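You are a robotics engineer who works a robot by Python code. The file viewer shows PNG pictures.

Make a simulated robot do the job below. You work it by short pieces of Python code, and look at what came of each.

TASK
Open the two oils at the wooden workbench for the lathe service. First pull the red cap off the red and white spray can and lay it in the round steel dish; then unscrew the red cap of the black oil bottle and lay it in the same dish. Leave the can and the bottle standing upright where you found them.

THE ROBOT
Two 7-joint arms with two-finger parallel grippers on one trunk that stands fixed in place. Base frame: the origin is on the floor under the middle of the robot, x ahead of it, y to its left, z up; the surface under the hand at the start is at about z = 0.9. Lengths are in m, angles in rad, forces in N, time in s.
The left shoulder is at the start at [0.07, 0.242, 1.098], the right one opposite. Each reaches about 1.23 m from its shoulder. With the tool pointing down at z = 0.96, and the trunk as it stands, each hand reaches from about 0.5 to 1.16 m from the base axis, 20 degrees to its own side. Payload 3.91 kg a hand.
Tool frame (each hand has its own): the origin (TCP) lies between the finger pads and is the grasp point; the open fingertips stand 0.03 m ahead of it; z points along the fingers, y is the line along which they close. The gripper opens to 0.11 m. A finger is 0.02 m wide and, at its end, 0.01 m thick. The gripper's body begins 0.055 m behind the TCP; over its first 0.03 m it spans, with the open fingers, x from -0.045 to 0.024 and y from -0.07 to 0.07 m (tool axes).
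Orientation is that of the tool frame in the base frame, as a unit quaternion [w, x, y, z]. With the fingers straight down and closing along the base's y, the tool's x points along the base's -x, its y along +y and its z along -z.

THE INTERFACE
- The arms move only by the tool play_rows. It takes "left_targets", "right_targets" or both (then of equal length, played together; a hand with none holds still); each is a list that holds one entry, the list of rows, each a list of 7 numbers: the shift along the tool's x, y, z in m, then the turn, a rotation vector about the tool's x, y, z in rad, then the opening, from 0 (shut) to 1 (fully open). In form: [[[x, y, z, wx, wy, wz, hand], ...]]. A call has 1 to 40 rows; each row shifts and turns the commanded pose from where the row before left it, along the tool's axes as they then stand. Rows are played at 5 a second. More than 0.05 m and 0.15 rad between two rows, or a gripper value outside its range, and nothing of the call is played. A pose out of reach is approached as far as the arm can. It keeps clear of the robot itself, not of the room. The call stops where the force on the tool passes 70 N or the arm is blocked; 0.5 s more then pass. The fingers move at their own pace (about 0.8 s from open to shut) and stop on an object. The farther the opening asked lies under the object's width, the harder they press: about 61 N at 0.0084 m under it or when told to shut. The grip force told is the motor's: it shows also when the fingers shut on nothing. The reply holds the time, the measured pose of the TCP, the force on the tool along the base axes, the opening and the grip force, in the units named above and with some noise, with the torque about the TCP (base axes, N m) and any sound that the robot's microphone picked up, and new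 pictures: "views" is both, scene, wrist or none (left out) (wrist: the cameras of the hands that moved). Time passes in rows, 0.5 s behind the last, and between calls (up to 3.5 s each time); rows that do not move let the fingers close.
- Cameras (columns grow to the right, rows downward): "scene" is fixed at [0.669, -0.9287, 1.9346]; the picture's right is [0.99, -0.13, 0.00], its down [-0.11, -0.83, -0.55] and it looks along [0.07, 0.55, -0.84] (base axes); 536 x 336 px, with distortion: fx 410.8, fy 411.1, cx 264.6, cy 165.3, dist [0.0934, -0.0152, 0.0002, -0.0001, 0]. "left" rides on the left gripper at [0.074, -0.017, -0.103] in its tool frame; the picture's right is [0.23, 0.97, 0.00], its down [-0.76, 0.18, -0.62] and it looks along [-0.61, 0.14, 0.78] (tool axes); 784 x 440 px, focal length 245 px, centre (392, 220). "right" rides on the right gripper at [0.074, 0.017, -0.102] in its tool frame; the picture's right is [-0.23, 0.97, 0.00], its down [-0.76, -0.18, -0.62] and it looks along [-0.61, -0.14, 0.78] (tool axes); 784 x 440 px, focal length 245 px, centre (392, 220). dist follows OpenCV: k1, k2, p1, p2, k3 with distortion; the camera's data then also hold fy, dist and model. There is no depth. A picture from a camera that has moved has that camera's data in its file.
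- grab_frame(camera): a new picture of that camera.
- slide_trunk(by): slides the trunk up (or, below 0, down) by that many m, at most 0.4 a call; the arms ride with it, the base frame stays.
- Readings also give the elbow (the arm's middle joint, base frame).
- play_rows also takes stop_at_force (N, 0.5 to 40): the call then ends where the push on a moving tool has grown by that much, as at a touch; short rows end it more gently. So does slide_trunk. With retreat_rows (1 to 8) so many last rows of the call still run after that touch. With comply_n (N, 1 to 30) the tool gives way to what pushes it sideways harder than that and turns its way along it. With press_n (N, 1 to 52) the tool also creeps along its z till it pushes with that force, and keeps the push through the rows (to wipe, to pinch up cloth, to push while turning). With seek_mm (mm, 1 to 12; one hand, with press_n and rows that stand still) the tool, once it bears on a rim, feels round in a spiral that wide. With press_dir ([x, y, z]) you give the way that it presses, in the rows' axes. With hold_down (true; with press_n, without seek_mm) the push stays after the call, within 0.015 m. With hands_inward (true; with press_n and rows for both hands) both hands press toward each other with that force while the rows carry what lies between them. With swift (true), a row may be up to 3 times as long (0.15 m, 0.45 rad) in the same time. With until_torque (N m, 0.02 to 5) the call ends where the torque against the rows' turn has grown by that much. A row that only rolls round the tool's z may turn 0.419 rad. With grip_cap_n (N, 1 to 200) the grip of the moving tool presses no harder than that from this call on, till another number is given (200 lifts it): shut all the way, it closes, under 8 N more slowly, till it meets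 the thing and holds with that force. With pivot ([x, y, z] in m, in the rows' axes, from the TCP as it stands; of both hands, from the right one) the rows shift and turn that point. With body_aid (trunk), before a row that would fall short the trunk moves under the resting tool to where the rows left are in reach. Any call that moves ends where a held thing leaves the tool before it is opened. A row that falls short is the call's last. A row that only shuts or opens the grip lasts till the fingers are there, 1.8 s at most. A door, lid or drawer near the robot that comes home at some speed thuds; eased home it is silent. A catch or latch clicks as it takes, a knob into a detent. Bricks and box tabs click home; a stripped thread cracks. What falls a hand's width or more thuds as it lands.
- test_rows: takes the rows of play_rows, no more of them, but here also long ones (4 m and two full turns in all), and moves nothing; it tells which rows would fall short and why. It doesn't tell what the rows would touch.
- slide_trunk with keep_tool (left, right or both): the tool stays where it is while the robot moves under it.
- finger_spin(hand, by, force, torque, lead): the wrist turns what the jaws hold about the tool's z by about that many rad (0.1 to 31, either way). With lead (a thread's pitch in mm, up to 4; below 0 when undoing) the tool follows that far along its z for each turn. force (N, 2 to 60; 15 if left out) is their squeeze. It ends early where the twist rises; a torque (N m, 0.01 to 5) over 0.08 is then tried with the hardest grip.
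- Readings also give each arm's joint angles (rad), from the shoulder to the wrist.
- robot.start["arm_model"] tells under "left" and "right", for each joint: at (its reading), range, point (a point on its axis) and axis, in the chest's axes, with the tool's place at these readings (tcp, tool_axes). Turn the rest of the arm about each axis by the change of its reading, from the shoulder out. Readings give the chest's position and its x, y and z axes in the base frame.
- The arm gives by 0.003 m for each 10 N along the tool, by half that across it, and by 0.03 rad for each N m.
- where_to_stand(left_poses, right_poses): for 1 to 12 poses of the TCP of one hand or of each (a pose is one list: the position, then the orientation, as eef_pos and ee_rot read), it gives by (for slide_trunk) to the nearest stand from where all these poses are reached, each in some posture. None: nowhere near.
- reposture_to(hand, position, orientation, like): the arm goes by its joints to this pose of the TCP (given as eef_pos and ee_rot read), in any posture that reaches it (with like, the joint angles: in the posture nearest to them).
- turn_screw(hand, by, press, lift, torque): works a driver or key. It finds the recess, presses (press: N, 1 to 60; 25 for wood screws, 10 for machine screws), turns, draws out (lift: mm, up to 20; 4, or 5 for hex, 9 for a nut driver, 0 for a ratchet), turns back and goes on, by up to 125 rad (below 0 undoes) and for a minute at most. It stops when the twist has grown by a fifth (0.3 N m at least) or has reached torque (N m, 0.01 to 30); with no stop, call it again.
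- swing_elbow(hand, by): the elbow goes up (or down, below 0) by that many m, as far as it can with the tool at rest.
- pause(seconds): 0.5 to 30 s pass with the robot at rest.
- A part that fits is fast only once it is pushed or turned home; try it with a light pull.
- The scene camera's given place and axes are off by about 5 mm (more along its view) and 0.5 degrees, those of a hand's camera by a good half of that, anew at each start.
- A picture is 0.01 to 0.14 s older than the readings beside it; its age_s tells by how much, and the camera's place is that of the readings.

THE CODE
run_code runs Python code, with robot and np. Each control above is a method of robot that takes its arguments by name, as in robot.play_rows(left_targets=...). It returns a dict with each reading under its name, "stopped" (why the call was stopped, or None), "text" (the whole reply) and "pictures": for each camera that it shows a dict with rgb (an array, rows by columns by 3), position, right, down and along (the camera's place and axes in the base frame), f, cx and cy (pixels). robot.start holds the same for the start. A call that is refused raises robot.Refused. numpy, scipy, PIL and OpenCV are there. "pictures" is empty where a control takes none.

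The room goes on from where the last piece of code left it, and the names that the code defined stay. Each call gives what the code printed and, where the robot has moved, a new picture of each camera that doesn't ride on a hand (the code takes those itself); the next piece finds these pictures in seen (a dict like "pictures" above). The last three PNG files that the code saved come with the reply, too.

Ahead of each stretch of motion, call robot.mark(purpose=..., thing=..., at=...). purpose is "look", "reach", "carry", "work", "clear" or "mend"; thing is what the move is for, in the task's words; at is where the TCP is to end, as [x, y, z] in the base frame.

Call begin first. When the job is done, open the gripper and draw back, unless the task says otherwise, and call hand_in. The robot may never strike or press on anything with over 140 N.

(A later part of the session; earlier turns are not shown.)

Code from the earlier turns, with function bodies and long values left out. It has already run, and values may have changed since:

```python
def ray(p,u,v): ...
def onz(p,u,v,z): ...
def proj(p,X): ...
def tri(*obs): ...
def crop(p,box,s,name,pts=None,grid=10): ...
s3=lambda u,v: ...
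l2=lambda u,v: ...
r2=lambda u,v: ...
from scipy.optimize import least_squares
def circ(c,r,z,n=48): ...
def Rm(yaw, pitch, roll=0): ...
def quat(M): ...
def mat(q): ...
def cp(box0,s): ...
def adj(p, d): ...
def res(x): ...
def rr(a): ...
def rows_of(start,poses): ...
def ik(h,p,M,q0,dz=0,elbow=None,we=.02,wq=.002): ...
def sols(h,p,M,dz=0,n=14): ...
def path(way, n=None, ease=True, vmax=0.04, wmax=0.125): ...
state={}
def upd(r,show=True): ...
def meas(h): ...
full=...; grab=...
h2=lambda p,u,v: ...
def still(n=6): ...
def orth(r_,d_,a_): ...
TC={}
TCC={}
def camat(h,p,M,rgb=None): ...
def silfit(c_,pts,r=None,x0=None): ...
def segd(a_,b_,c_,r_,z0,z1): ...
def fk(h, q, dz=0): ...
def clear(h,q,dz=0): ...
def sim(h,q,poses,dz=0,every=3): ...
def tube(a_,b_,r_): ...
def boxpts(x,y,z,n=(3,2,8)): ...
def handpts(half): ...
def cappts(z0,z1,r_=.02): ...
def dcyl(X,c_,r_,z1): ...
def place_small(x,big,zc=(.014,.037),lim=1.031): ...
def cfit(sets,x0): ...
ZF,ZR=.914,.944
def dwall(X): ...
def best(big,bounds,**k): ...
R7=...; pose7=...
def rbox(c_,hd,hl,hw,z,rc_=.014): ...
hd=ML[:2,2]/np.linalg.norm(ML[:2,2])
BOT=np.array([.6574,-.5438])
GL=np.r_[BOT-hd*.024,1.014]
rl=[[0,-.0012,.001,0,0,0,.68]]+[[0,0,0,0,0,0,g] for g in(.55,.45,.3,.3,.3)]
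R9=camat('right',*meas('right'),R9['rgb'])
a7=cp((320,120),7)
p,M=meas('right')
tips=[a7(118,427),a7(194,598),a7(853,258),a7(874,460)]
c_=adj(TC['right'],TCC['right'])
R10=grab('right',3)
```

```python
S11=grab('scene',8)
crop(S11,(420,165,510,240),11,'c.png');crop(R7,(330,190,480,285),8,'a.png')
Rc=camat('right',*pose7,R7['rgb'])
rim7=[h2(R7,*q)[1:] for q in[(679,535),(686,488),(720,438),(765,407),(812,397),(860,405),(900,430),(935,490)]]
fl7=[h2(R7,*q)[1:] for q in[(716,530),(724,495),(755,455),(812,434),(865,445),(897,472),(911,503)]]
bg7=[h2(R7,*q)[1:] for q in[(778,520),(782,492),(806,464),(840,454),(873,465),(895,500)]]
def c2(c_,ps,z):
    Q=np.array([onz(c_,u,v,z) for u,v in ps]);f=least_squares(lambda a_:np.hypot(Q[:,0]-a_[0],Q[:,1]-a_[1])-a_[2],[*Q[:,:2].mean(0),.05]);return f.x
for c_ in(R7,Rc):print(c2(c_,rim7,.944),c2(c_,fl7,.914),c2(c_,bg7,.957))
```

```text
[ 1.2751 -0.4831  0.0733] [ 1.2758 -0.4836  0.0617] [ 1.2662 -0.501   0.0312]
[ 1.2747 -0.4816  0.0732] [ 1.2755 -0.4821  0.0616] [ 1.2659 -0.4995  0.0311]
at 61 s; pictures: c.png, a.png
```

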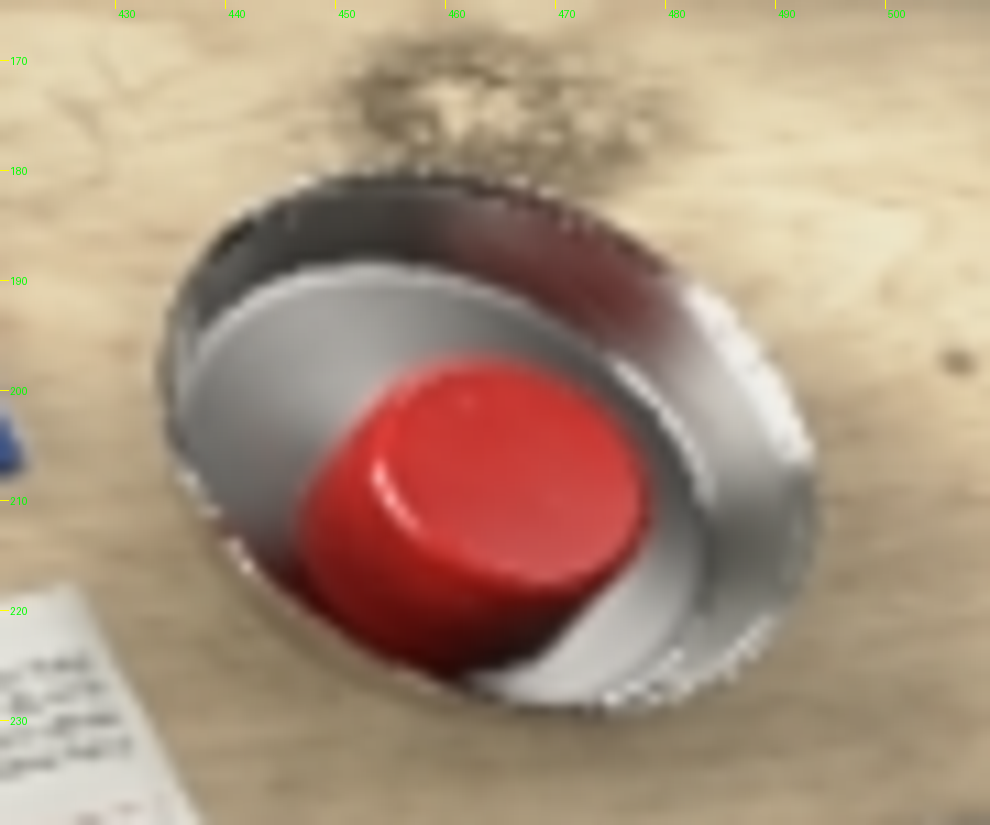

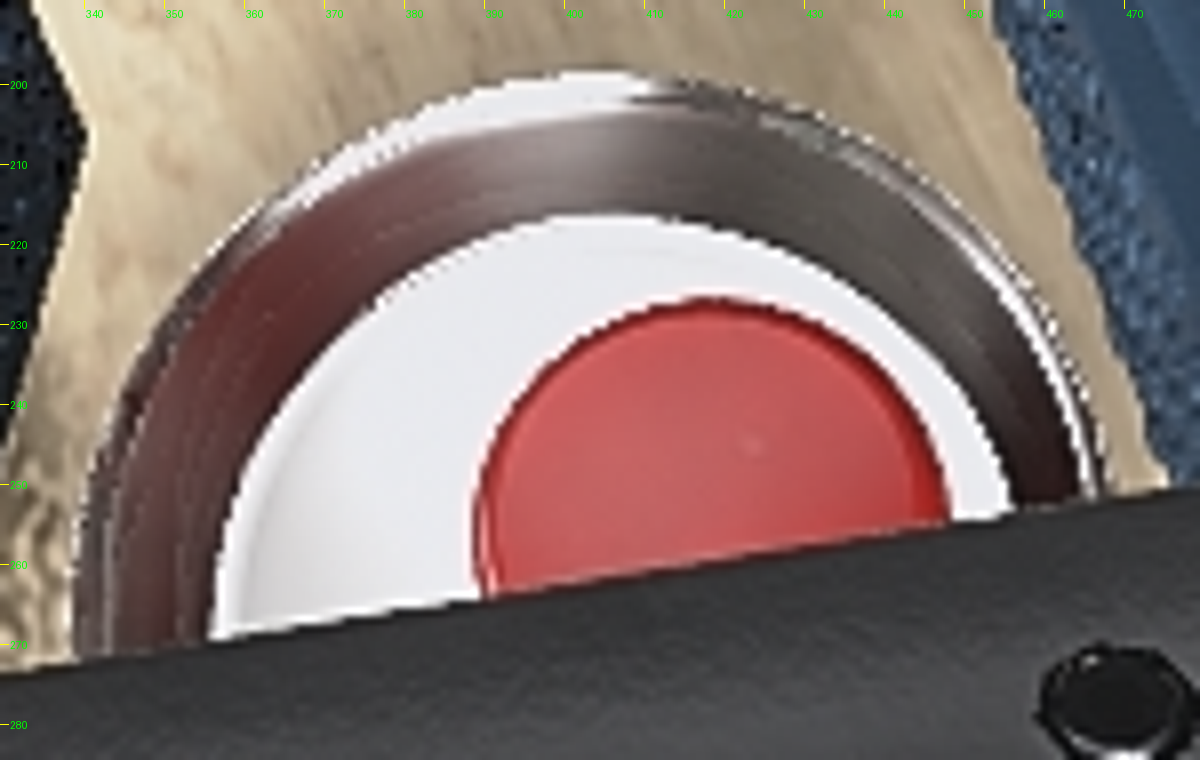

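```python
DISH=np.array([1.275,-.4818]);BIG=np.array([1.2659,-.4995])
for pb,lim in[(44,1.031),(40,1.031),(40,1.027),(36,1.027),(30,1.027)]:
    x,o=best(BIG,[(-.045,.01),(0,.045),(-40,15),(pb,55),(-70,70)],zc=(.017,.04),lim=lim);print(pb,lim,x,o[0],o[2],o[3].round(4))
    for dz in(-.14,-.17):
      for q3 in(-1.6,-2.1):
        q,e_=ik('right',o[0],o[1],np.array([1.55,.4,q3,.5,1.2,-.6,-2.3]),dz);print('    ',dz,q.round(2),round(e_,4),fk('right',q,dz)[2][3],clear('right',q,dz))
```

```text
44 1.031 [ -0.0337   0.0294 -12.3444  44.2028  30.1495] [ 1.2276 -0.4421  0.9572] [0.0009 0.0009 0.0074] -0.0
     -0.14 [ 1.5   0.37 -1.58  0.45  1.25 -0.73 -2.17] 0.0 [ 0.5958 -0.4147  1.1323] [0.108 0.089 0.099]
     -0.14 [ 1.56  0.37 -1.85  0.45  1.49 -0.68 -2.15] 0.0 [ 0.5979 -0.4121  1.1524] [0.112 0.096 0.109]
     -0.17 [ 1.53  0.39 -1.58  0.48  1.25 -0.76 -2.17] 0.0 [ 0.5949 -0.421   1.1177] [0.103 0.088 0.093]
     -0.17 [ 1.59  0.38 -1.85  0.48  1.49 -0.7  -2.15] 0.0 [ 0.5965 -0.4182  1.1394] [0.105 0.093 0.104]
40 1.031 [ -0.0286   0.0323 -17.0508  40.0336  26.4731] [ 1.2322 -0.4382  0.956 ] [0.0009 0.0011 0.0078] -0.003
     -0.14 [ 1.5   0.37 -1.65  0.49  1.12 -0.69 -2.01] 0.0 [ 0.5959 -0.4143  1.1318] [0.111 0.081 0.092]
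     -0.14 [ 1.57  0.36 -1.94  0.49  1.36 -0.63 -1.98] 0.0 [ 0.5988 -0.4096  1.1554] [0.116 0.089 0.104]
     -0.17 [ 1.53  0.39 -1.64  0.51  1.13 -0.72 -2.01] 0.0 [ 0.5948 -0.421   1.1173] [0.105 0.081 0.086]
     -0.17 [ 1.6   0.37 -1.93  0.51  1.36 -0.66 -1.98] 0.0 [ 0.5973 -0.4159  1.1427] [0.11  0.086 0.098]
40 1.027 [ -0.0294   0.0324 -14.7455  40.0189  27.3988] [ 1.2312 -0.4388  0.956 ] [0.0009 0.0015 0.0075] -0.0007
     -0.14 [ 1.5   0.39 -1.63  0.5   1.15 -0.68 -2.05] 0.0 [ 0.5932 -0.4223  1.1309] [0.103 0.087 0.095]
     -0.14 [ 1.57  0.38 -1.92  0.5   1.38 -0.61 -2.01] 0.0 [ 0.5963 -0.4177  1.1556] [0.109 0.094 0.107]
     -0.17 [ 1.53  0.4  -1.63  0.53  1.15 -0.71 -2.05] 0.0 [ 0.5922 -0.4286  1.1164] [0.098 0.087 0.09 ]
     -0.17 [ 1.6   0.39 -1.92  0.53  1.38 -0.64 -2.02] 0.0 [ 0.5947 -0.4238  1.1428] [0.102 0.092 0.102]
36 1.027 [ -0.0274   0.0331 -16.6104  36.0542  28.8176] [ 1.2324 -0.4375  0.9547] [0.001  0.0013 0.0063] -0.0059
     -0.14 [ 1.49  0.41 -1.65  0.56  1.01 -0.64 -1.86] 0.0 [ 0.5899 -0.4312  1.128 ] [0.096 0.087 0.091]
     -0.14 [ 1.58  0.39 -1.97  0.56  1.24 -0.57 -1.79] 0.0 [ 0.5942 -0.4244  1.1584] [0.104 0.093 0.105]
     -0.17 [ 1.52  0.42 -1.65  0.58  1.02 -0.67 -1.87] 0.0 [ 0.5889 -0.4376  1.1134] [0.091 0.087 0.087]
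     -0.17 [ 1.61  0.4  -1.97  0.58  1.25 -0.6  -1.81] 0.0 [ 0.5924 -0.4306  1.1455] [0.097 0.092 0.1  ]
30 1.027 [ -0.0284   0.0326 -30.5909  31.6591  20.5352] [ 1.2325 -0.432   0.9529] [0.0011 0.0012 0.0085] -0.0017
     -0.14 [ 1.5   0.34 -1.76  0.51  0.79 -0.76 -1.59] 0.0 [ 0.6009 -0.3966  1.1288] [0.131 0.054 0.071]
     -0.14 [ 1.58  0.31 -2.08  0.51  1.03 -0.69 -1.52] 0.0 [ 0.6051 -0.3873  1.1562] [0.14  0.063 0.085]
     -0.17 [ 1.53  0.35 -1.75  0.54  0.8  -0.79 -1.61] 0.0 [ 0.5998 -0.4047  1.1149] [0.124 0.053 0.064]
     -0.17 [ 1.61  0.33 -2.07  0.54  1.04 -0.72 -1.54] 0.0 [ 0.6035 -0.3949  1.1447] [0.132 0.06  0.08 ]
at 61 s; pictures: none, as the robot has not moved
```

```python
PS,MS,c_,ov=place_small([-.0312,.031,-14,42,27],BIG,zc=(.017,.04),lim=1.031);print(PS,c_,ov)
g=.25
p,M=meas('right')
robot.mark(purpose='work',thing='red cap of the oil bottle',at=(p+[0,0,.035]).tolist())
r=upd(robot.play_rows(right_targets=[[[*(M.T@[0,0,d]),0,0,0,g] for d in(.004,.007,.011,.013)]],grip_cap_n=38),False)
print(r['stopped'],[state[k] for k in('right_eef_pos','right_force','right_finger_gap','right_grasp_force','left_eef_pos','left_force')])
p,M=meas('right');hov=PS+[0,0,.14]
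pr=path([(p,M,g),([.72,-.535,1.225],Rm(-2,82,2),g),([1.0,-.485,1.21],Rm(-9,58,16),g),([1.17,-.452,1.15],Rm(-13,45,25),g),(hov,MS,g)],n=22)
p_,M_=meas('left');hd3=np.r_[hd,0]
pl=[(p_,M_,g_) for g_ in(.58,.68,.8,.9)]+path([(p_,M_,.9),(p_-hd3*.095+[0,0,.028],M_,1),([.548,-.385,1.08],Rm(-50,20),1),([.53,-.19,1.18],Rm(-55,20),1)],n=18)
sim('right',state['right_joint angles'],pr,0,3)
rl,rr2=rows_of((p_,M_),pl),rows_of((p,M),pr)
tt=robot.test_rows(left_targets=[rl],right_targets=[rr2])['text'];print(tt)
if r['stopped'] is None and np.linalg.norm(state['right_force'])<3 and state['right_finger_gap']>.035 and tt.startswith('every'):
    robot.mark(purpose='carry',thing='red cap of the oil bottle',at=PS.tolist())
    upd(robot.play_rows(left_targets=[rl],right_targets=[rr2]))
    print(hov,clear('right',state['right_joint angles'],-.14))
R11=grab('right',3);S11=grab('scene',3)
full(camat('right',*meas('right'),R11['rgb']),'a.png',np.vstack([circ(DISH,.0735,.944),circ(DISH,.062,.914),circ(BIG,.0312,.957)]));full(S11,'b.png');full(grab('left'),'c.png')
```

```text
[ 1.2298 -0.4403  0.9566] [0.0001 0.001  0.0079] -0.0022993839283635964
None [[0.6558, -0.5444, 1.1853], [-0.4, 0.6, 0.6], 0.0387, 35.8, [0.6398, -0.5248, 1.0117], [0.1, 0.0, 0.5]]
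0 [ 0.665 -0.543  1.193] [ 1.56  1.38 -1.42  1.93  1.61 -1.68 -2.57] [ 0.221 -0.775  1.316] 0.0 [0.249 0.385 0.403]
3 [ 0.738 -0.532  1.225] [ 1.59  1.28 -1.4   1.83  1.52 -1.61 -2.5 ] [ 0.27  -0.76   1.321] 0.0 [0.267 0.395 0.416]
6 [ 0.828 -0.517  1.222] [ 1.58  1.16 -1.4   1.7   1.41 -1.49 -2.4 ] [ 0.329 -0.733  1.318] 0.0 [0.249 0.376 0.399]
9 [ 0.922 -0.5    1.217] [ 1.56  1.03 -1.4   1.54  1.29 -1.36 -2.3 ] [ 0.391 -0.696  1.313] 0.0 [0.227 0.357 0.378]
12 [ 1.013 -0.483  1.208] [ 1.54  0.89 -1.41  1.35  1.17 -1.23 -2.2 ] [ 0.449 -0.649  1.306] 0.0 [0.203 0.333 0.353]
15 [ 1.102 -0.465  1.183] [ 1.51  0.73 -1.41  1.11  1.07 -1.08 -2.12] [ 0.506 -0.587  1.291] 0.0 [0.173 0.294 0.313]
18 [ 1.183 -0.45   1.142] [ 1.48  0.55 -1.41  0.81  1.   -0.9  -2.07] [ 0.558 -0.505  1.271] 0.0 [0.148 0.24  0.261]
21 [ 1.23  -0.44   1.097] [ 1.45  0.38 -1.39  0.48  1.02 -0.75 -2.16] [ 0.593 -0.416  1.254] 0.0 [0.163 0.189 0.215]
every row is in reach
time_s: 67.6
left_eef_pos: [0.5297, -0.1919, 1.1801]
left_ee_rot: [0.262, 0.728, -0.376, 0.511]
left_force: [0.7, 0.4, 0.4]
left_wrist_torque: [0.0, 0.03, -0.02]
left_finger_gap: 0.1074
left_grasp_force: 0.0
left_joint angles: [1.834, 0.337, -1.958, 2.395, 0.122, -0.993, -1.337]
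left_elbow: [0.5806, 0.3873, 1.4371]
right_eef_pos: [1.2318, -0.4393, 1.0968]
right_ee_rot: [-0.046, 0.858, -0.319, 0.401]
right_force: [-0.6, -0.4, 0.2]
right_wrist_torque: [-0.02, 0.03, 0.0]
right_finger_gap: 0.0387
right_grasp_force: 35.9
right_joint angles: [1.45, 0.389, -1.388, 0.489, 1.033, -0.756, -2.175]
right_elbow: [0.5809, -0.4145, 1.2633]
left joints allow a turn about the tool's z of: [2.269, -4.363]
right joints allow a turn about the tool's z of: [5.411, -0.698]
trunk travel left (down, up): [-0.763, 0.177]
chest position: [0.0153, -0.0029, 1.3168]
chest axes: [[0.9999, 0.0003, -0.0115], [-0.0003, 1.0, 0.0021], [0.0115, -0.0021, 0.9999]]
[ 1.2298 -0.4403  1.0966] [0.107 0.082 0.088]
at 68 s; pictures: scene, a.png, b.png, c.png
```

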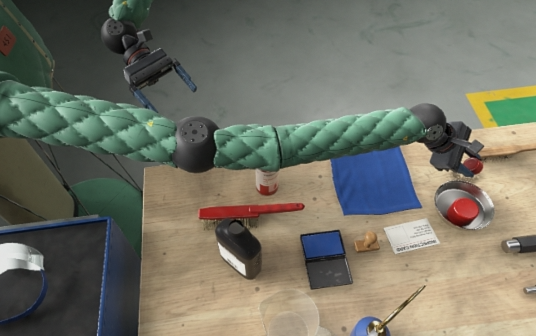

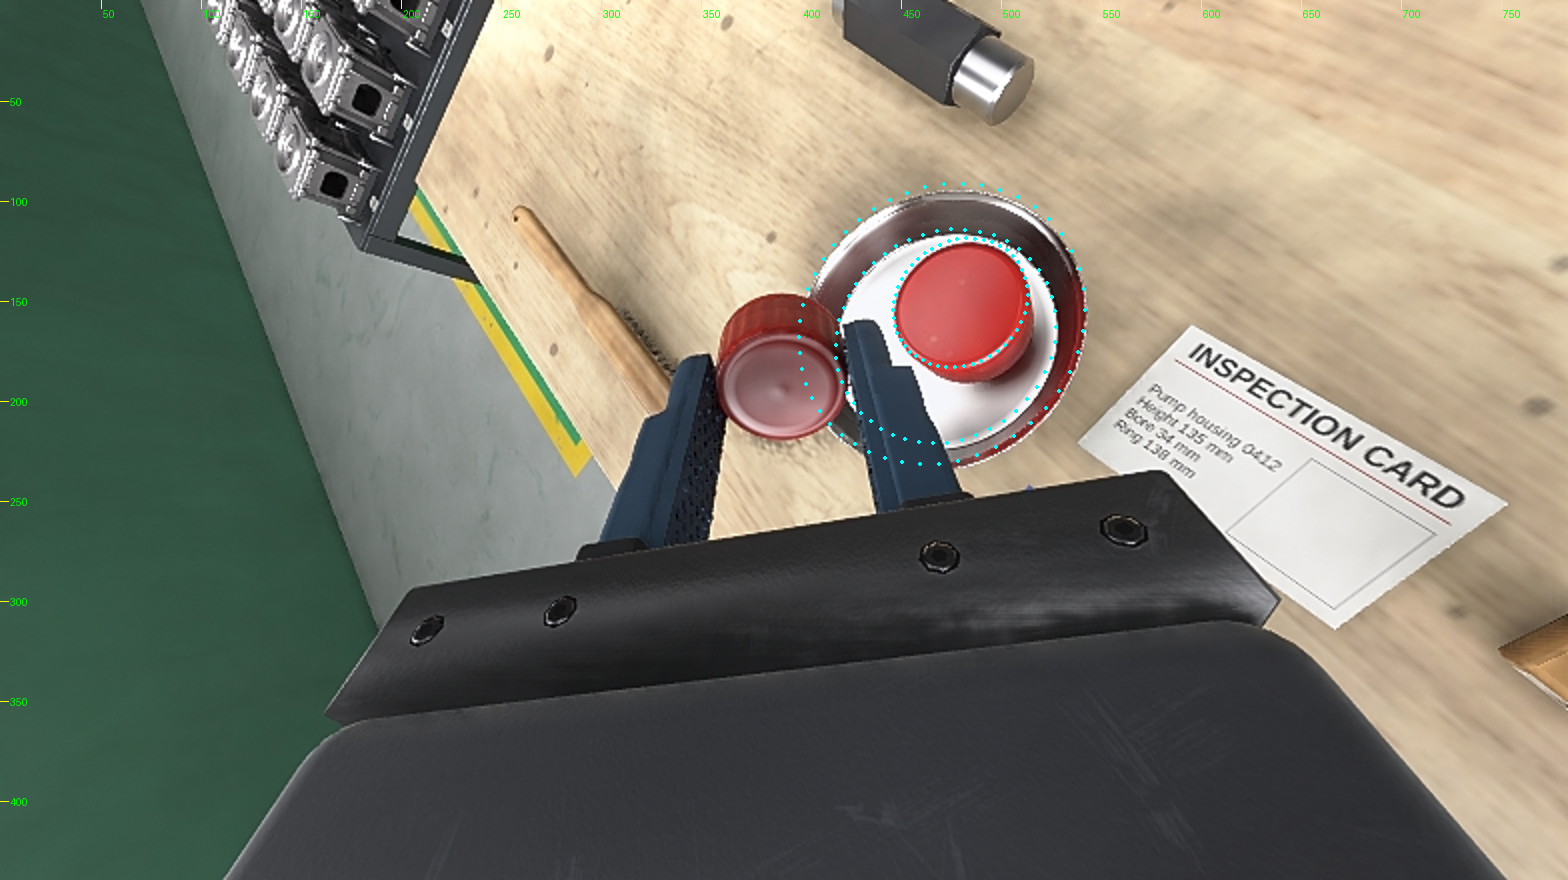

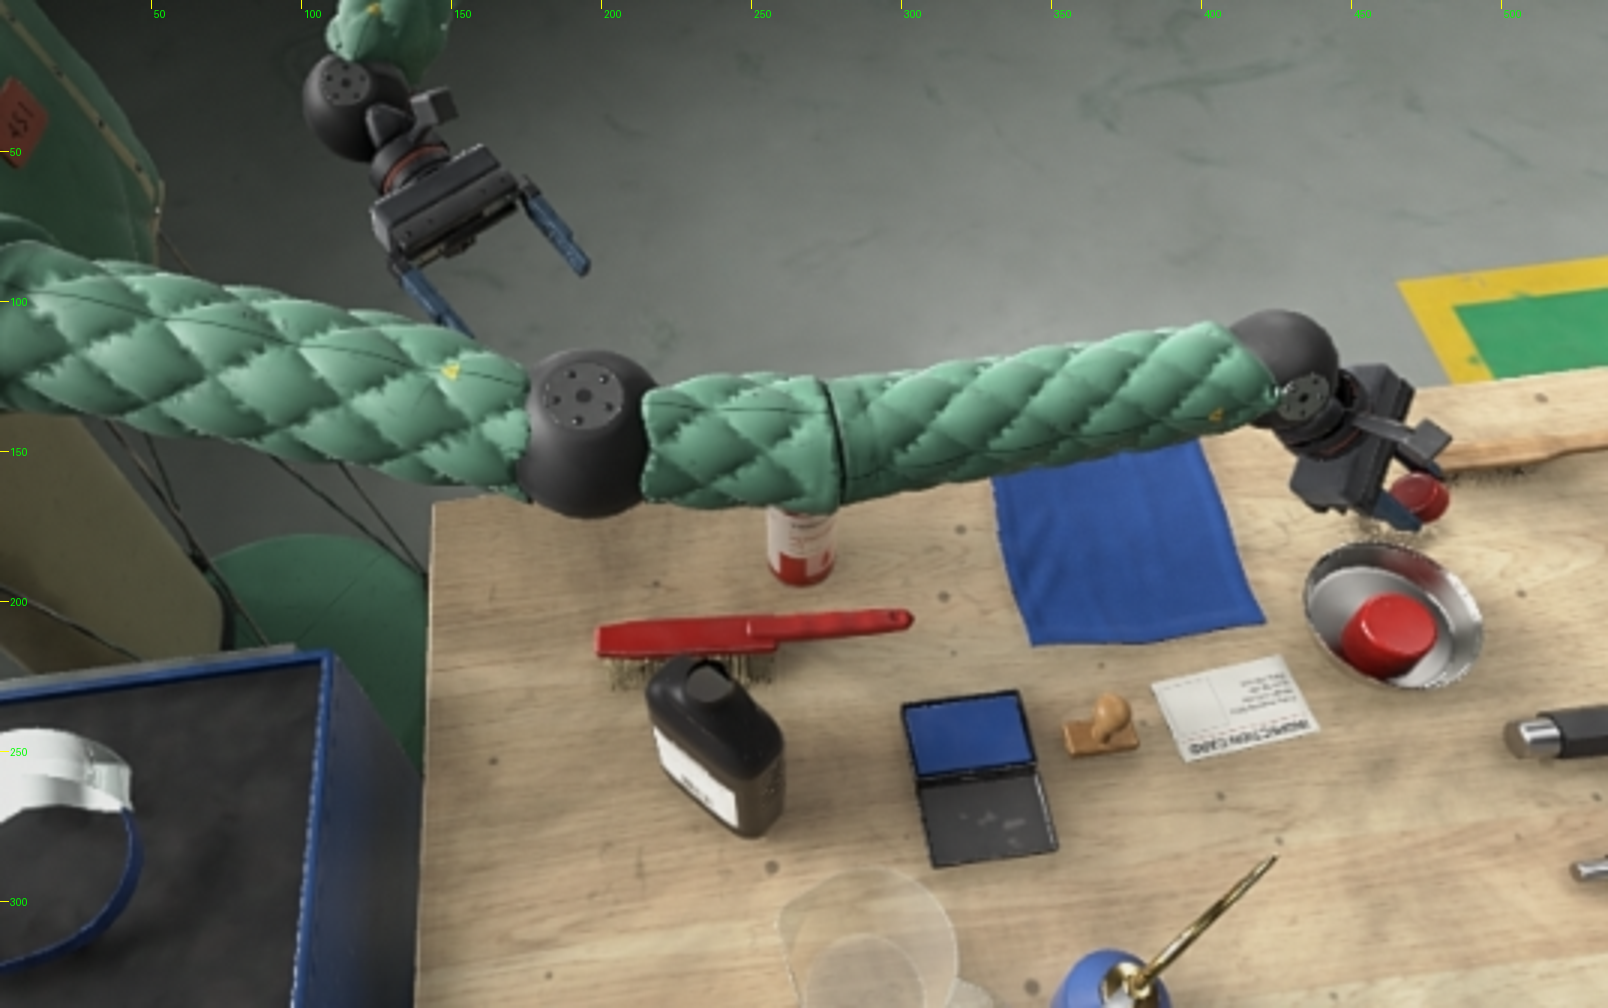

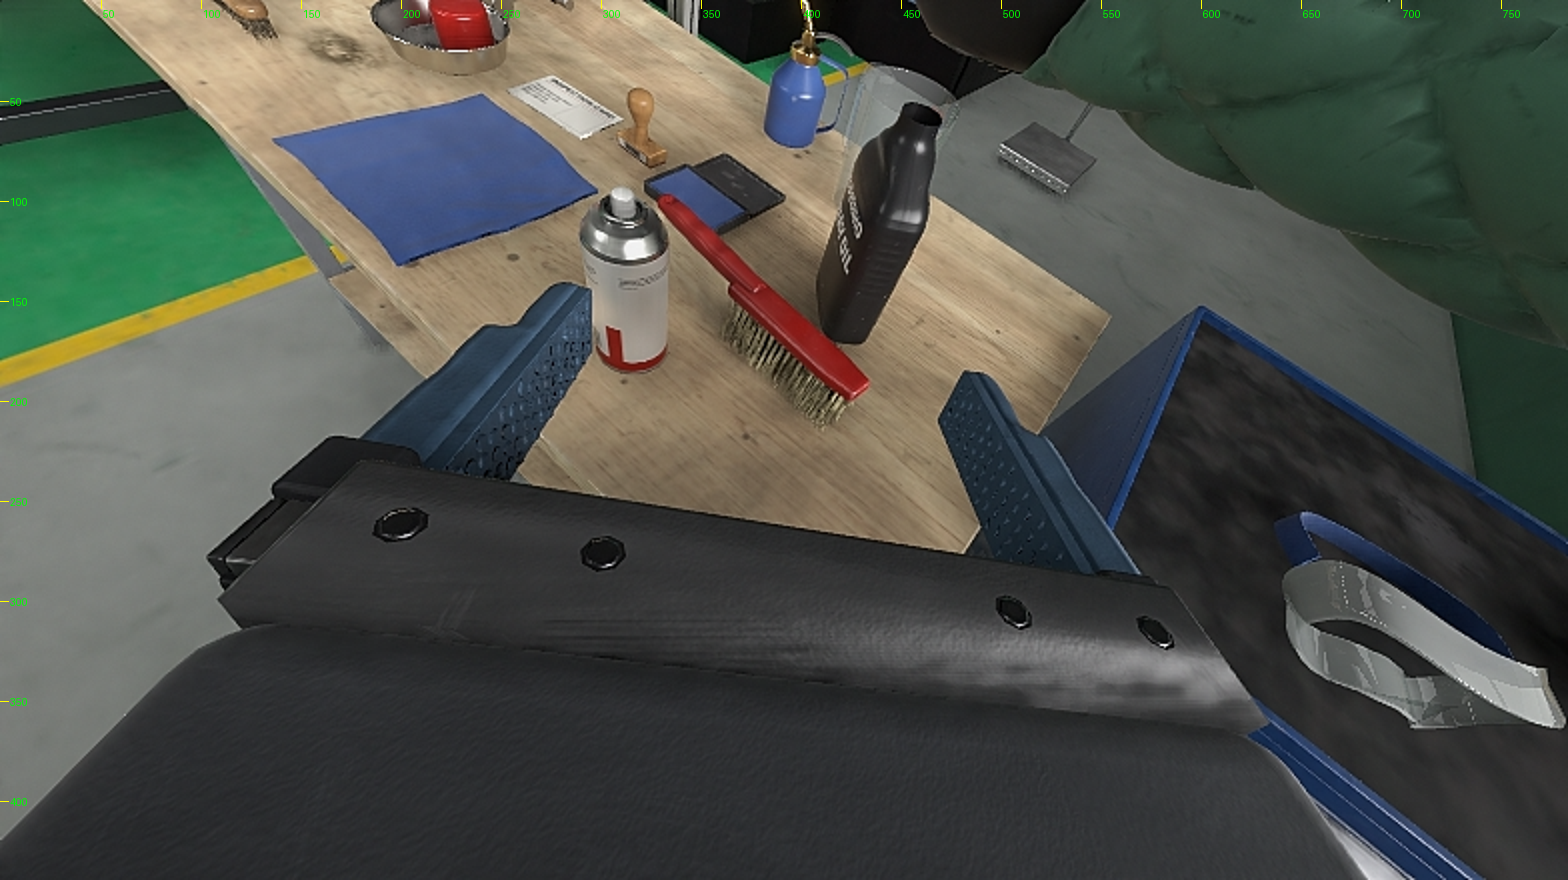

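```python
robot.mark(purpose='carry',thing='red cap of the oil bottle',at=PS.tolist())
r=upd(robot.slide_trunk(by=-.092))
R12=grab('right',3);Rc=camat('right',*meas('right'),R12['rgb'])
crop(Rc,(340,40,620,280),4,'a.png',np.vstack([circ(DISH,.0735,.944),circ(DISH,.062,.914),circ(BIG,.0312,.957)]));full(grab('left'),'c.png')
```

```text
time_s: 69.2
left_eef_pos: [0.5291, -0.1916, 1.0903]
left_ee_rot: [0.263, 0.727, -0.376, 0.511]
left_force: [0.5, -0.1, -0.7]
left_wrist_torque: [0.0, 0.02, 0.01]
left_finger_gap: 0.1074
left_grasp_force: 0.1
left_joint angles: [1.838, 0.339, -1.962, 2.393, 0.12, -0.988, -1.333]
left_elbow: [0.5787, 0.3898, 1.3486]
right_eef_pos: [1.2315, -0.4389, 1.0055]
right_ee_rot: [-0.046, 0.857, -0.319, 0.401]
right_force: [-1.0, -0.2, -0.5]
right_wrist_torque: [-0.01, -0.02, -0.04]
right_finger_gap: 0.0387
right_grasp_force: 35.3
right_joint angles: [1.452, 0.386, -1.391, 0.483, 1.038, -0.754, -2.176]
right_elbow: [0.5818, -0.4131, 1.1695]
trunk travel left (down, up): [-0.671, 0.269]
chest position: [0.0139, -0.0017, 1.2259]
chest axes: [[0.9999, 0.0, -0.0113], [0.0, 1.0, 0.0017], [0.0113, -0.0017, 0.9999]]
at 69 s; pictures: scene, a.png, c.png
```

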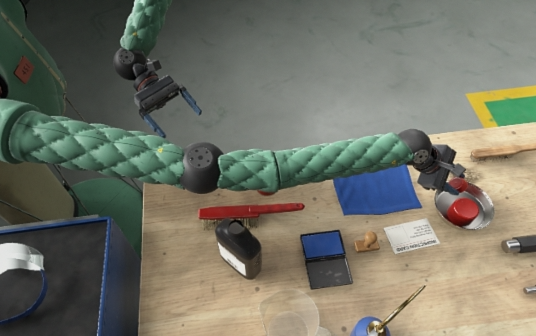

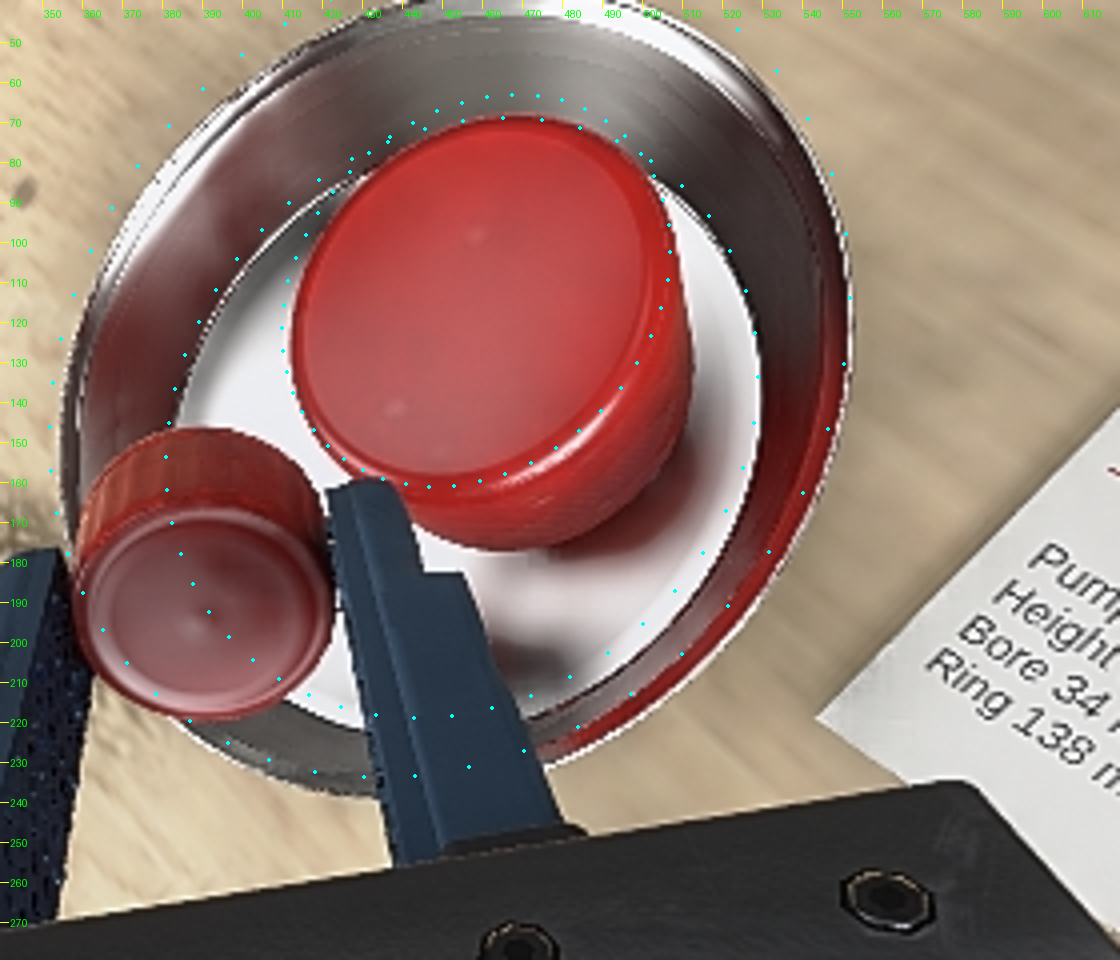

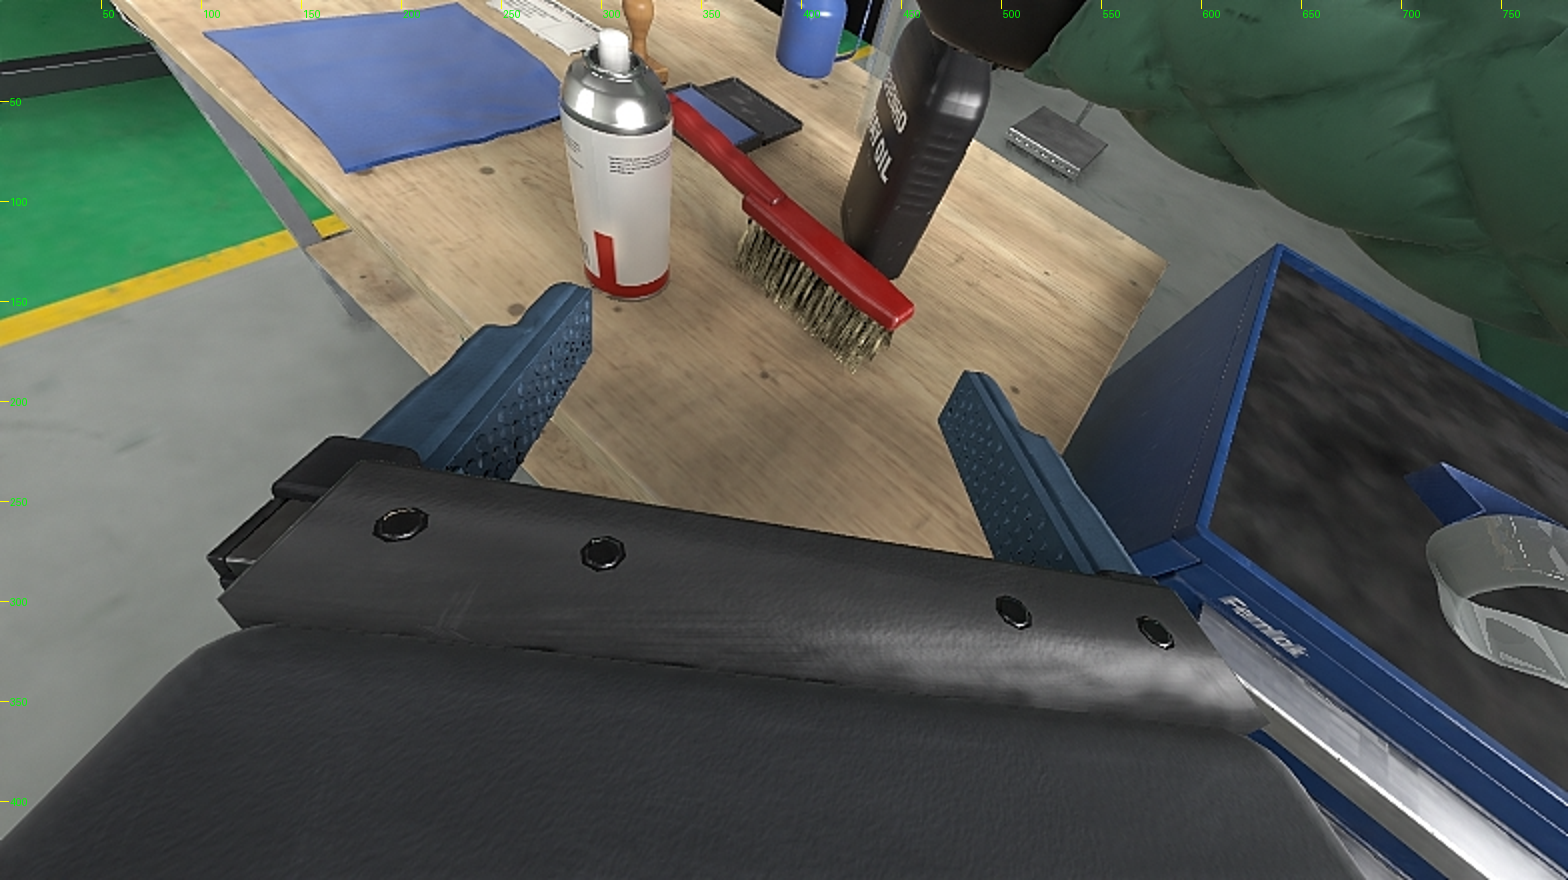

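```python
a4=cp((340,40),4)
rimq=[a4(*q) for q in[(60,430),(85,280),(170,150),(300,48),(760,70),(835,190),(853,330),(800,520),(690,680),(570,762),(340,795),(230,760)]]
flq=[a4(*q) for q in[(178,420),(215,305),(300,208),(690,205),(755,340),(755,480),(690,610),(600,690),(340,728)]]
bgq=[a4(*q) for q in[(288,350),(320,230),(400,150),(520,113),(610,138),(668,220),(310,425)]]
for dz in(-.003,0,.003):print(c2(Rc,rimq,.944+dz),c2(Rc,flq,.914+dz),c2(Rc,bgq,.957+dz))
DISH=(c2(Rc,rimq,.944)[:2]+c2(Rc,flq,.914)[:2])/2;BIG=c2(Rc,bgq,.957)[:2]
p,M=meas('right')
def cl(p,half):
    Hh=handpts(half)@M.T+p;C_=cappts(.017,.04,.0195)@M.T+p
    return np.array([dwall(Hh).min(),dwall(C_).min(),dcyl(Hh,BIG,.0325,ZF+.049).min(),dcyl(C_,BIG,.0325,ZF+.049).min(),C_[:,2].min()-ZF,Hh[:,2].min()-ZF])
for sh in[(0,0),(-.002,0),(0,-.002),(0,.002),(-.002,-.002)]:
    q=np.r_[p[:2]+sh-[.0005,0],.956];print(sh,cl(q,.0194),cl(q,.0225))
```

```text
[ 1.2727 -0.4795  0.0743] [ 1.2727 -0.4795  0.0635] [ 1.2651 -0.4987  0.0313]
[ 1.2712 -0.4795  0.073 ] [ 1.2714 -0.4795  0.0626] [ 1.2636 -0.4983  0.0308]
[ 1.2697 -0.4795  0.0717] [ 1.2701 -0.4795  0.0616] [ 1.2621 -0.498   0.0302]
(0, 0) [0.0005 0.0052 0.0004 0.0012 0.0007 0.0053] [ 0.0007  0.0052 -0.0003  0.0012  0.0007  0.0043]
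(-0.002, 0) [0.0004 0.0041 0.0017 0.0015 0.0007 0.0053] [0.0007 0.0041 0.0011 0.0015 0.0007 0.0043]
(0, -0.002) [ 0.0008  0.0067 -0.0011 -0.0008  0.0007  0.0053] [ 0.0002  0.0067 -0.0017 -0.0008  0.0007  0.0043]
(0, 0.002) [0.0001 0.0036 0.0019 0.0032 0.0007 0.0053] [0.0006 0.0036 0.0011 0.0032 0.0007 0.0043]
(-0.002, -0.002) [ 0.0008  0.0057  0.0003 -0.0005  0.0007  0.0053] [ 0.0003  0.0057 -0.0002 -0.0005  0.0007  0.0043]
at 69 s; pictures: none, as the robot has not moved
```

```python
for z in(.957,.959,.961,.964):print(z,cl(np.r_[p[:2]-[.0005,0],z],.0194),cl(np.r_[p[:2]-[.0005,0],z],.0225))
r=upd(robot.slide_trunk(by=-.0485,stop_at_force=2.0))
R13=grab('right',3);Rc=camat('right',*meas('right'),R13['rgb']);S13=grab('scene',4)
crop(Rc,(280,0,620,280),4,'a.png');full(S13,'b.png')
```

```text
0.957 [0.0008 0.0055 0.0004 0.0012 0.0017 0.0063] [ 0.0004  0.0055 -0.0003  0.0012  0.0017  0.0053]
0.959 [0.0014 0.0061 0.0004 0.0012 0.0037 0.0083] [ 0.0002  0.0061 -0.0003  0.0012  0.0037  0.0073]
0.961 [0.003  0.0067 0.0004 0.0012 0.0057 0.0103] [ 0.0017  0.0067 -0.0003  0.0012  0.0057  0.0093]
0.964 [0.0051 0.0076 0.0004 0.0012 0.0087 0.0133] [ 0.0037  0.0076 -0.0003  0.0012  0.0087  0.0123]
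time_s: 72.9
left_eef_pos: [0.529, -0.191, 1.0411]
left_ee_rot: [0.263, 0.728, -0.376, 0.51]
left_force: [-0.3, -0.2, -0.4]
left_wrist_torque: [0.0, 0.01, 0.0]
left_finger_gap: 0.1074
left_grasp_force: 0.1
left_joint angles: [1.834, 0.339, -1.963, 2.391, 0.115, -0.988, -1.332]
left_elbow: [0.5791, 0.388, 1.2999]
right_eef_pos: [1.2316, -0.4382, 0.9564]
right_ee_rot: [-0.047, 0.858, -0.319, 0.401]
right_force: [0.4, 0.2, -0.3]
right_wrist_torque: [-0.01, 0.0, 0.02]
right_finger_gap: 0.0387
right_grasp_force: 35.8
right_joint angles: [1.45, 0.379, -1.388, 0.468, 1.044, -0.749, -2.185]
right_elbow: [0.5843, -0.4077, 1.1223]
trunk travel left (down, up): [-0.622, 0.318]
chest position: [0.0145, -0.0013, 1.1785]
chest axes: [[0.9999, 0.0, -0.0115], [0.0, 1.0, 0.0017], [0.0115, -0.0017, 0.9999]]
at 73 s; pictures: scene, a.png, b.png
```

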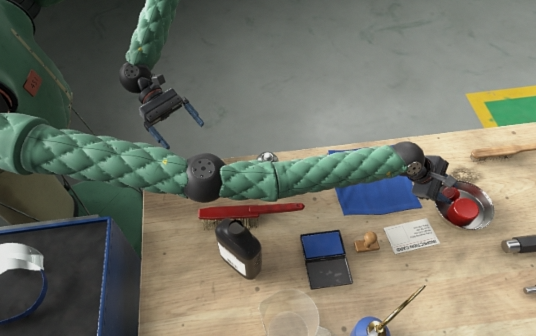

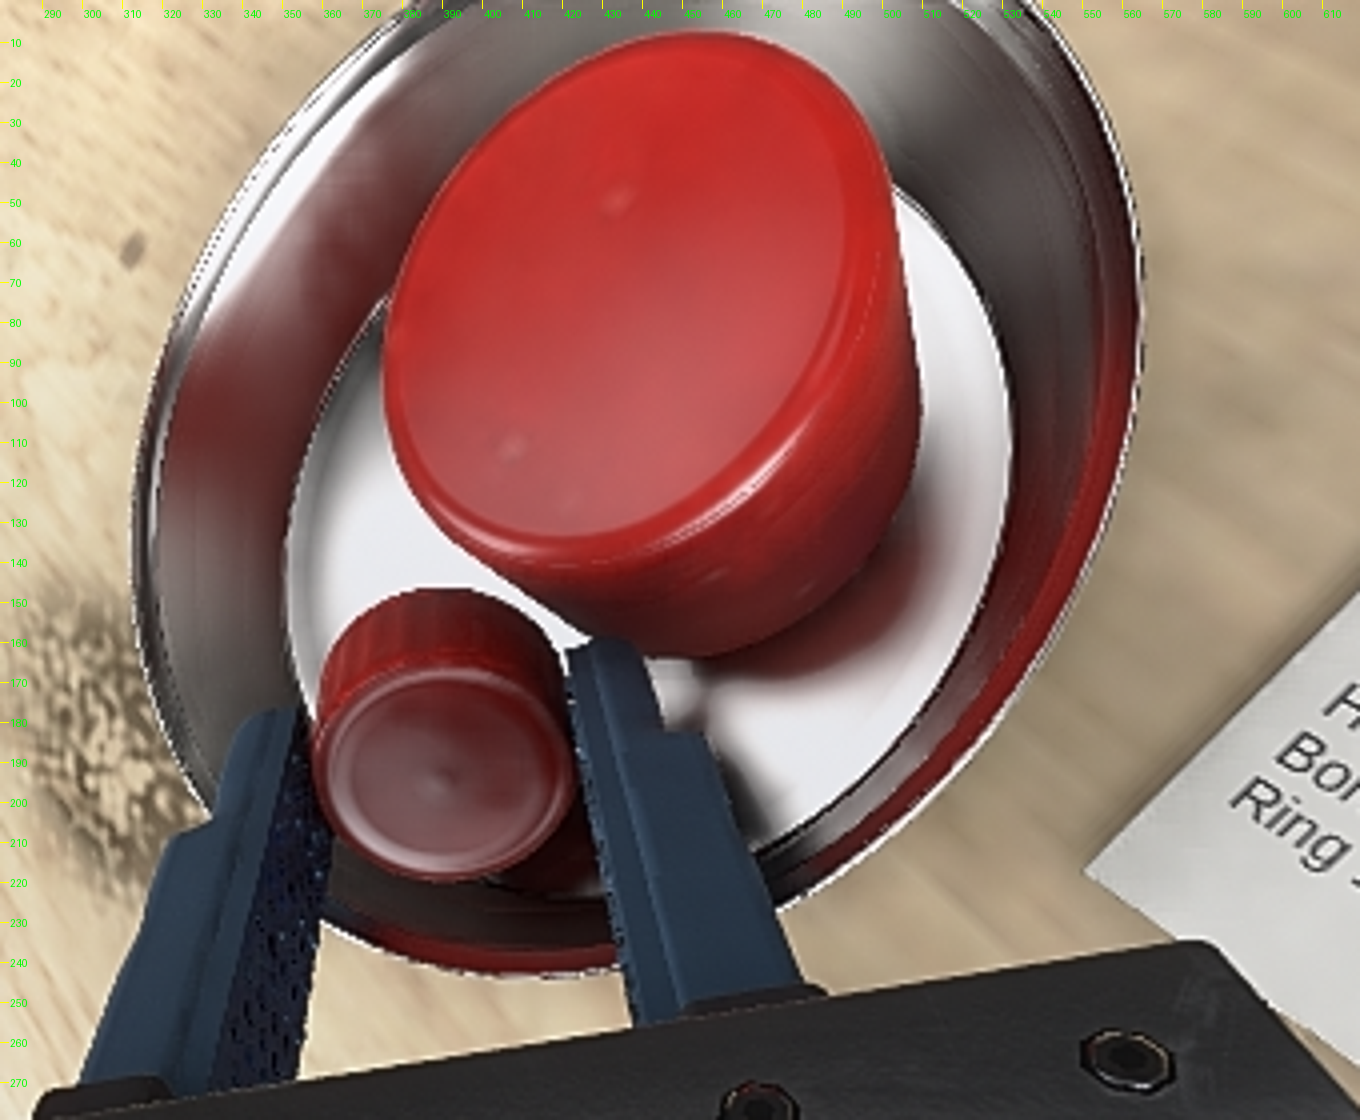

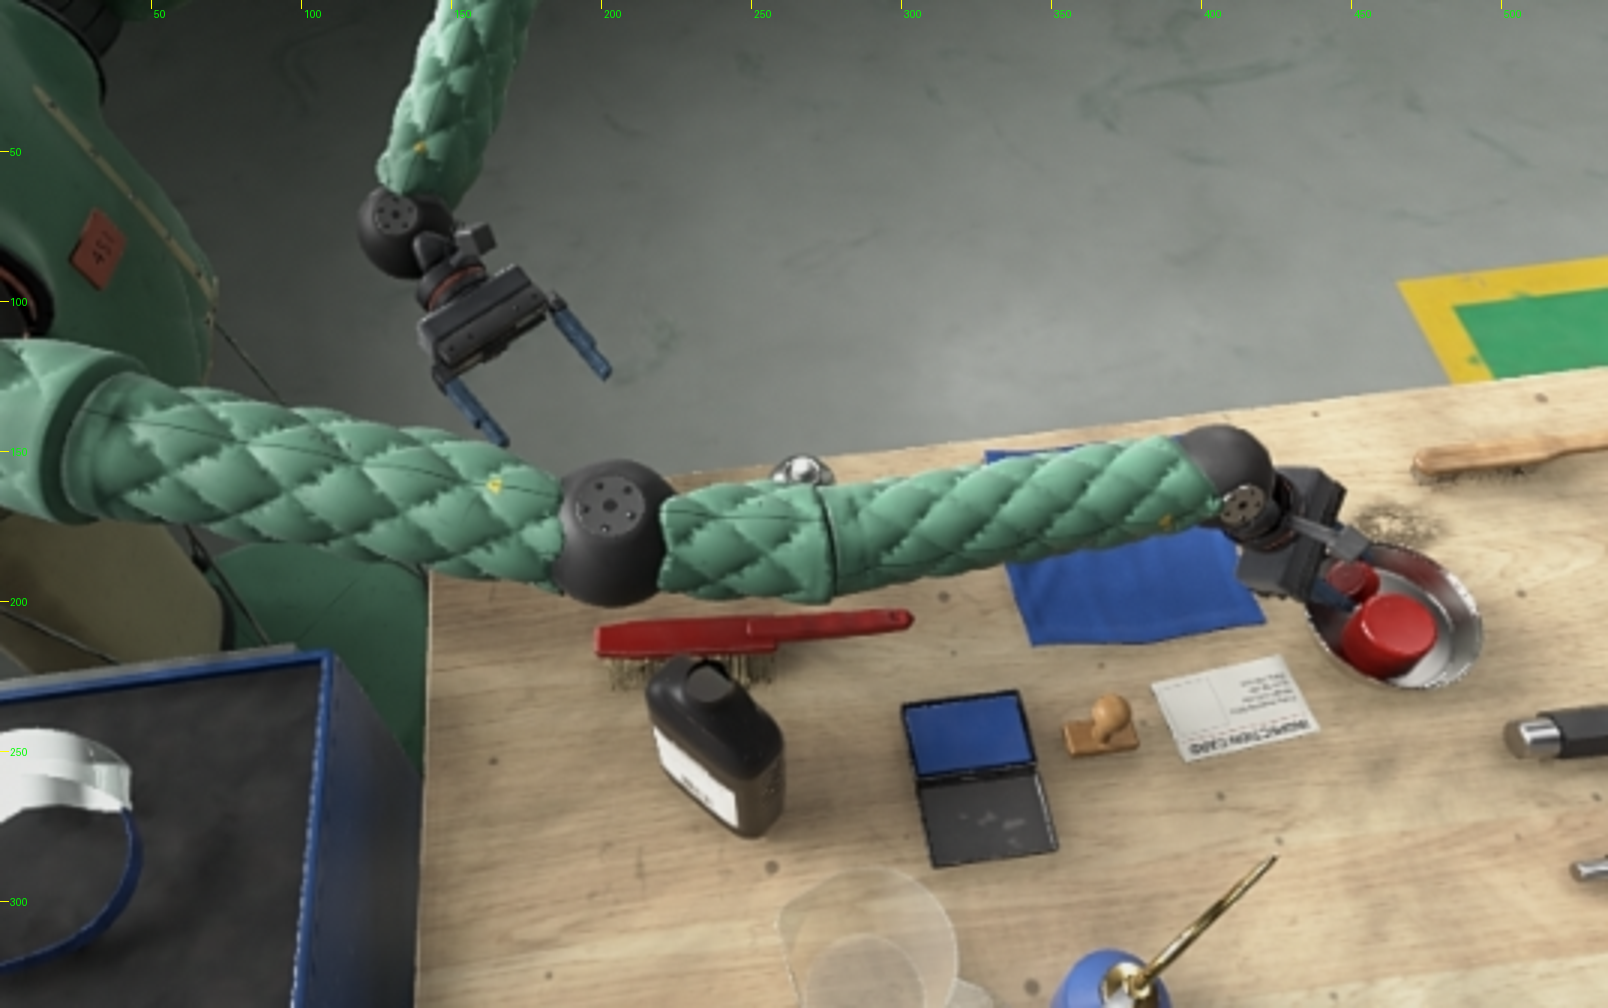

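```python
p,M=meas('right')
robot.mark(purpose='clear',thing='red cap of the oil bottle',at=(p+[0,0,.14]).tolist())
r=upd(robot.play_rows(right_targets=[[[0,0,0,0,0,0,.42]]]),False)
print(r['stopped'],[state[k] for k in('right_eef_pos','right_force','right_finger_gap','right_grasp_force','right_elbow')],r.get('heard'))
R14=grab('right',3);S14=grab('scene',4)
crop(R14,(280,0,620,280),4,'a.png');crop(S14,(420,165,510,240),11,'b.png')
```

```text
None [[1.232, -0.4391, 0.9578], [0.5, -0.8, 2.1], 0.0465, 0.0, [0.5826, -0.4133, 1.1245]] None
at 74 s; pictures: scene, a.png, b.png
```

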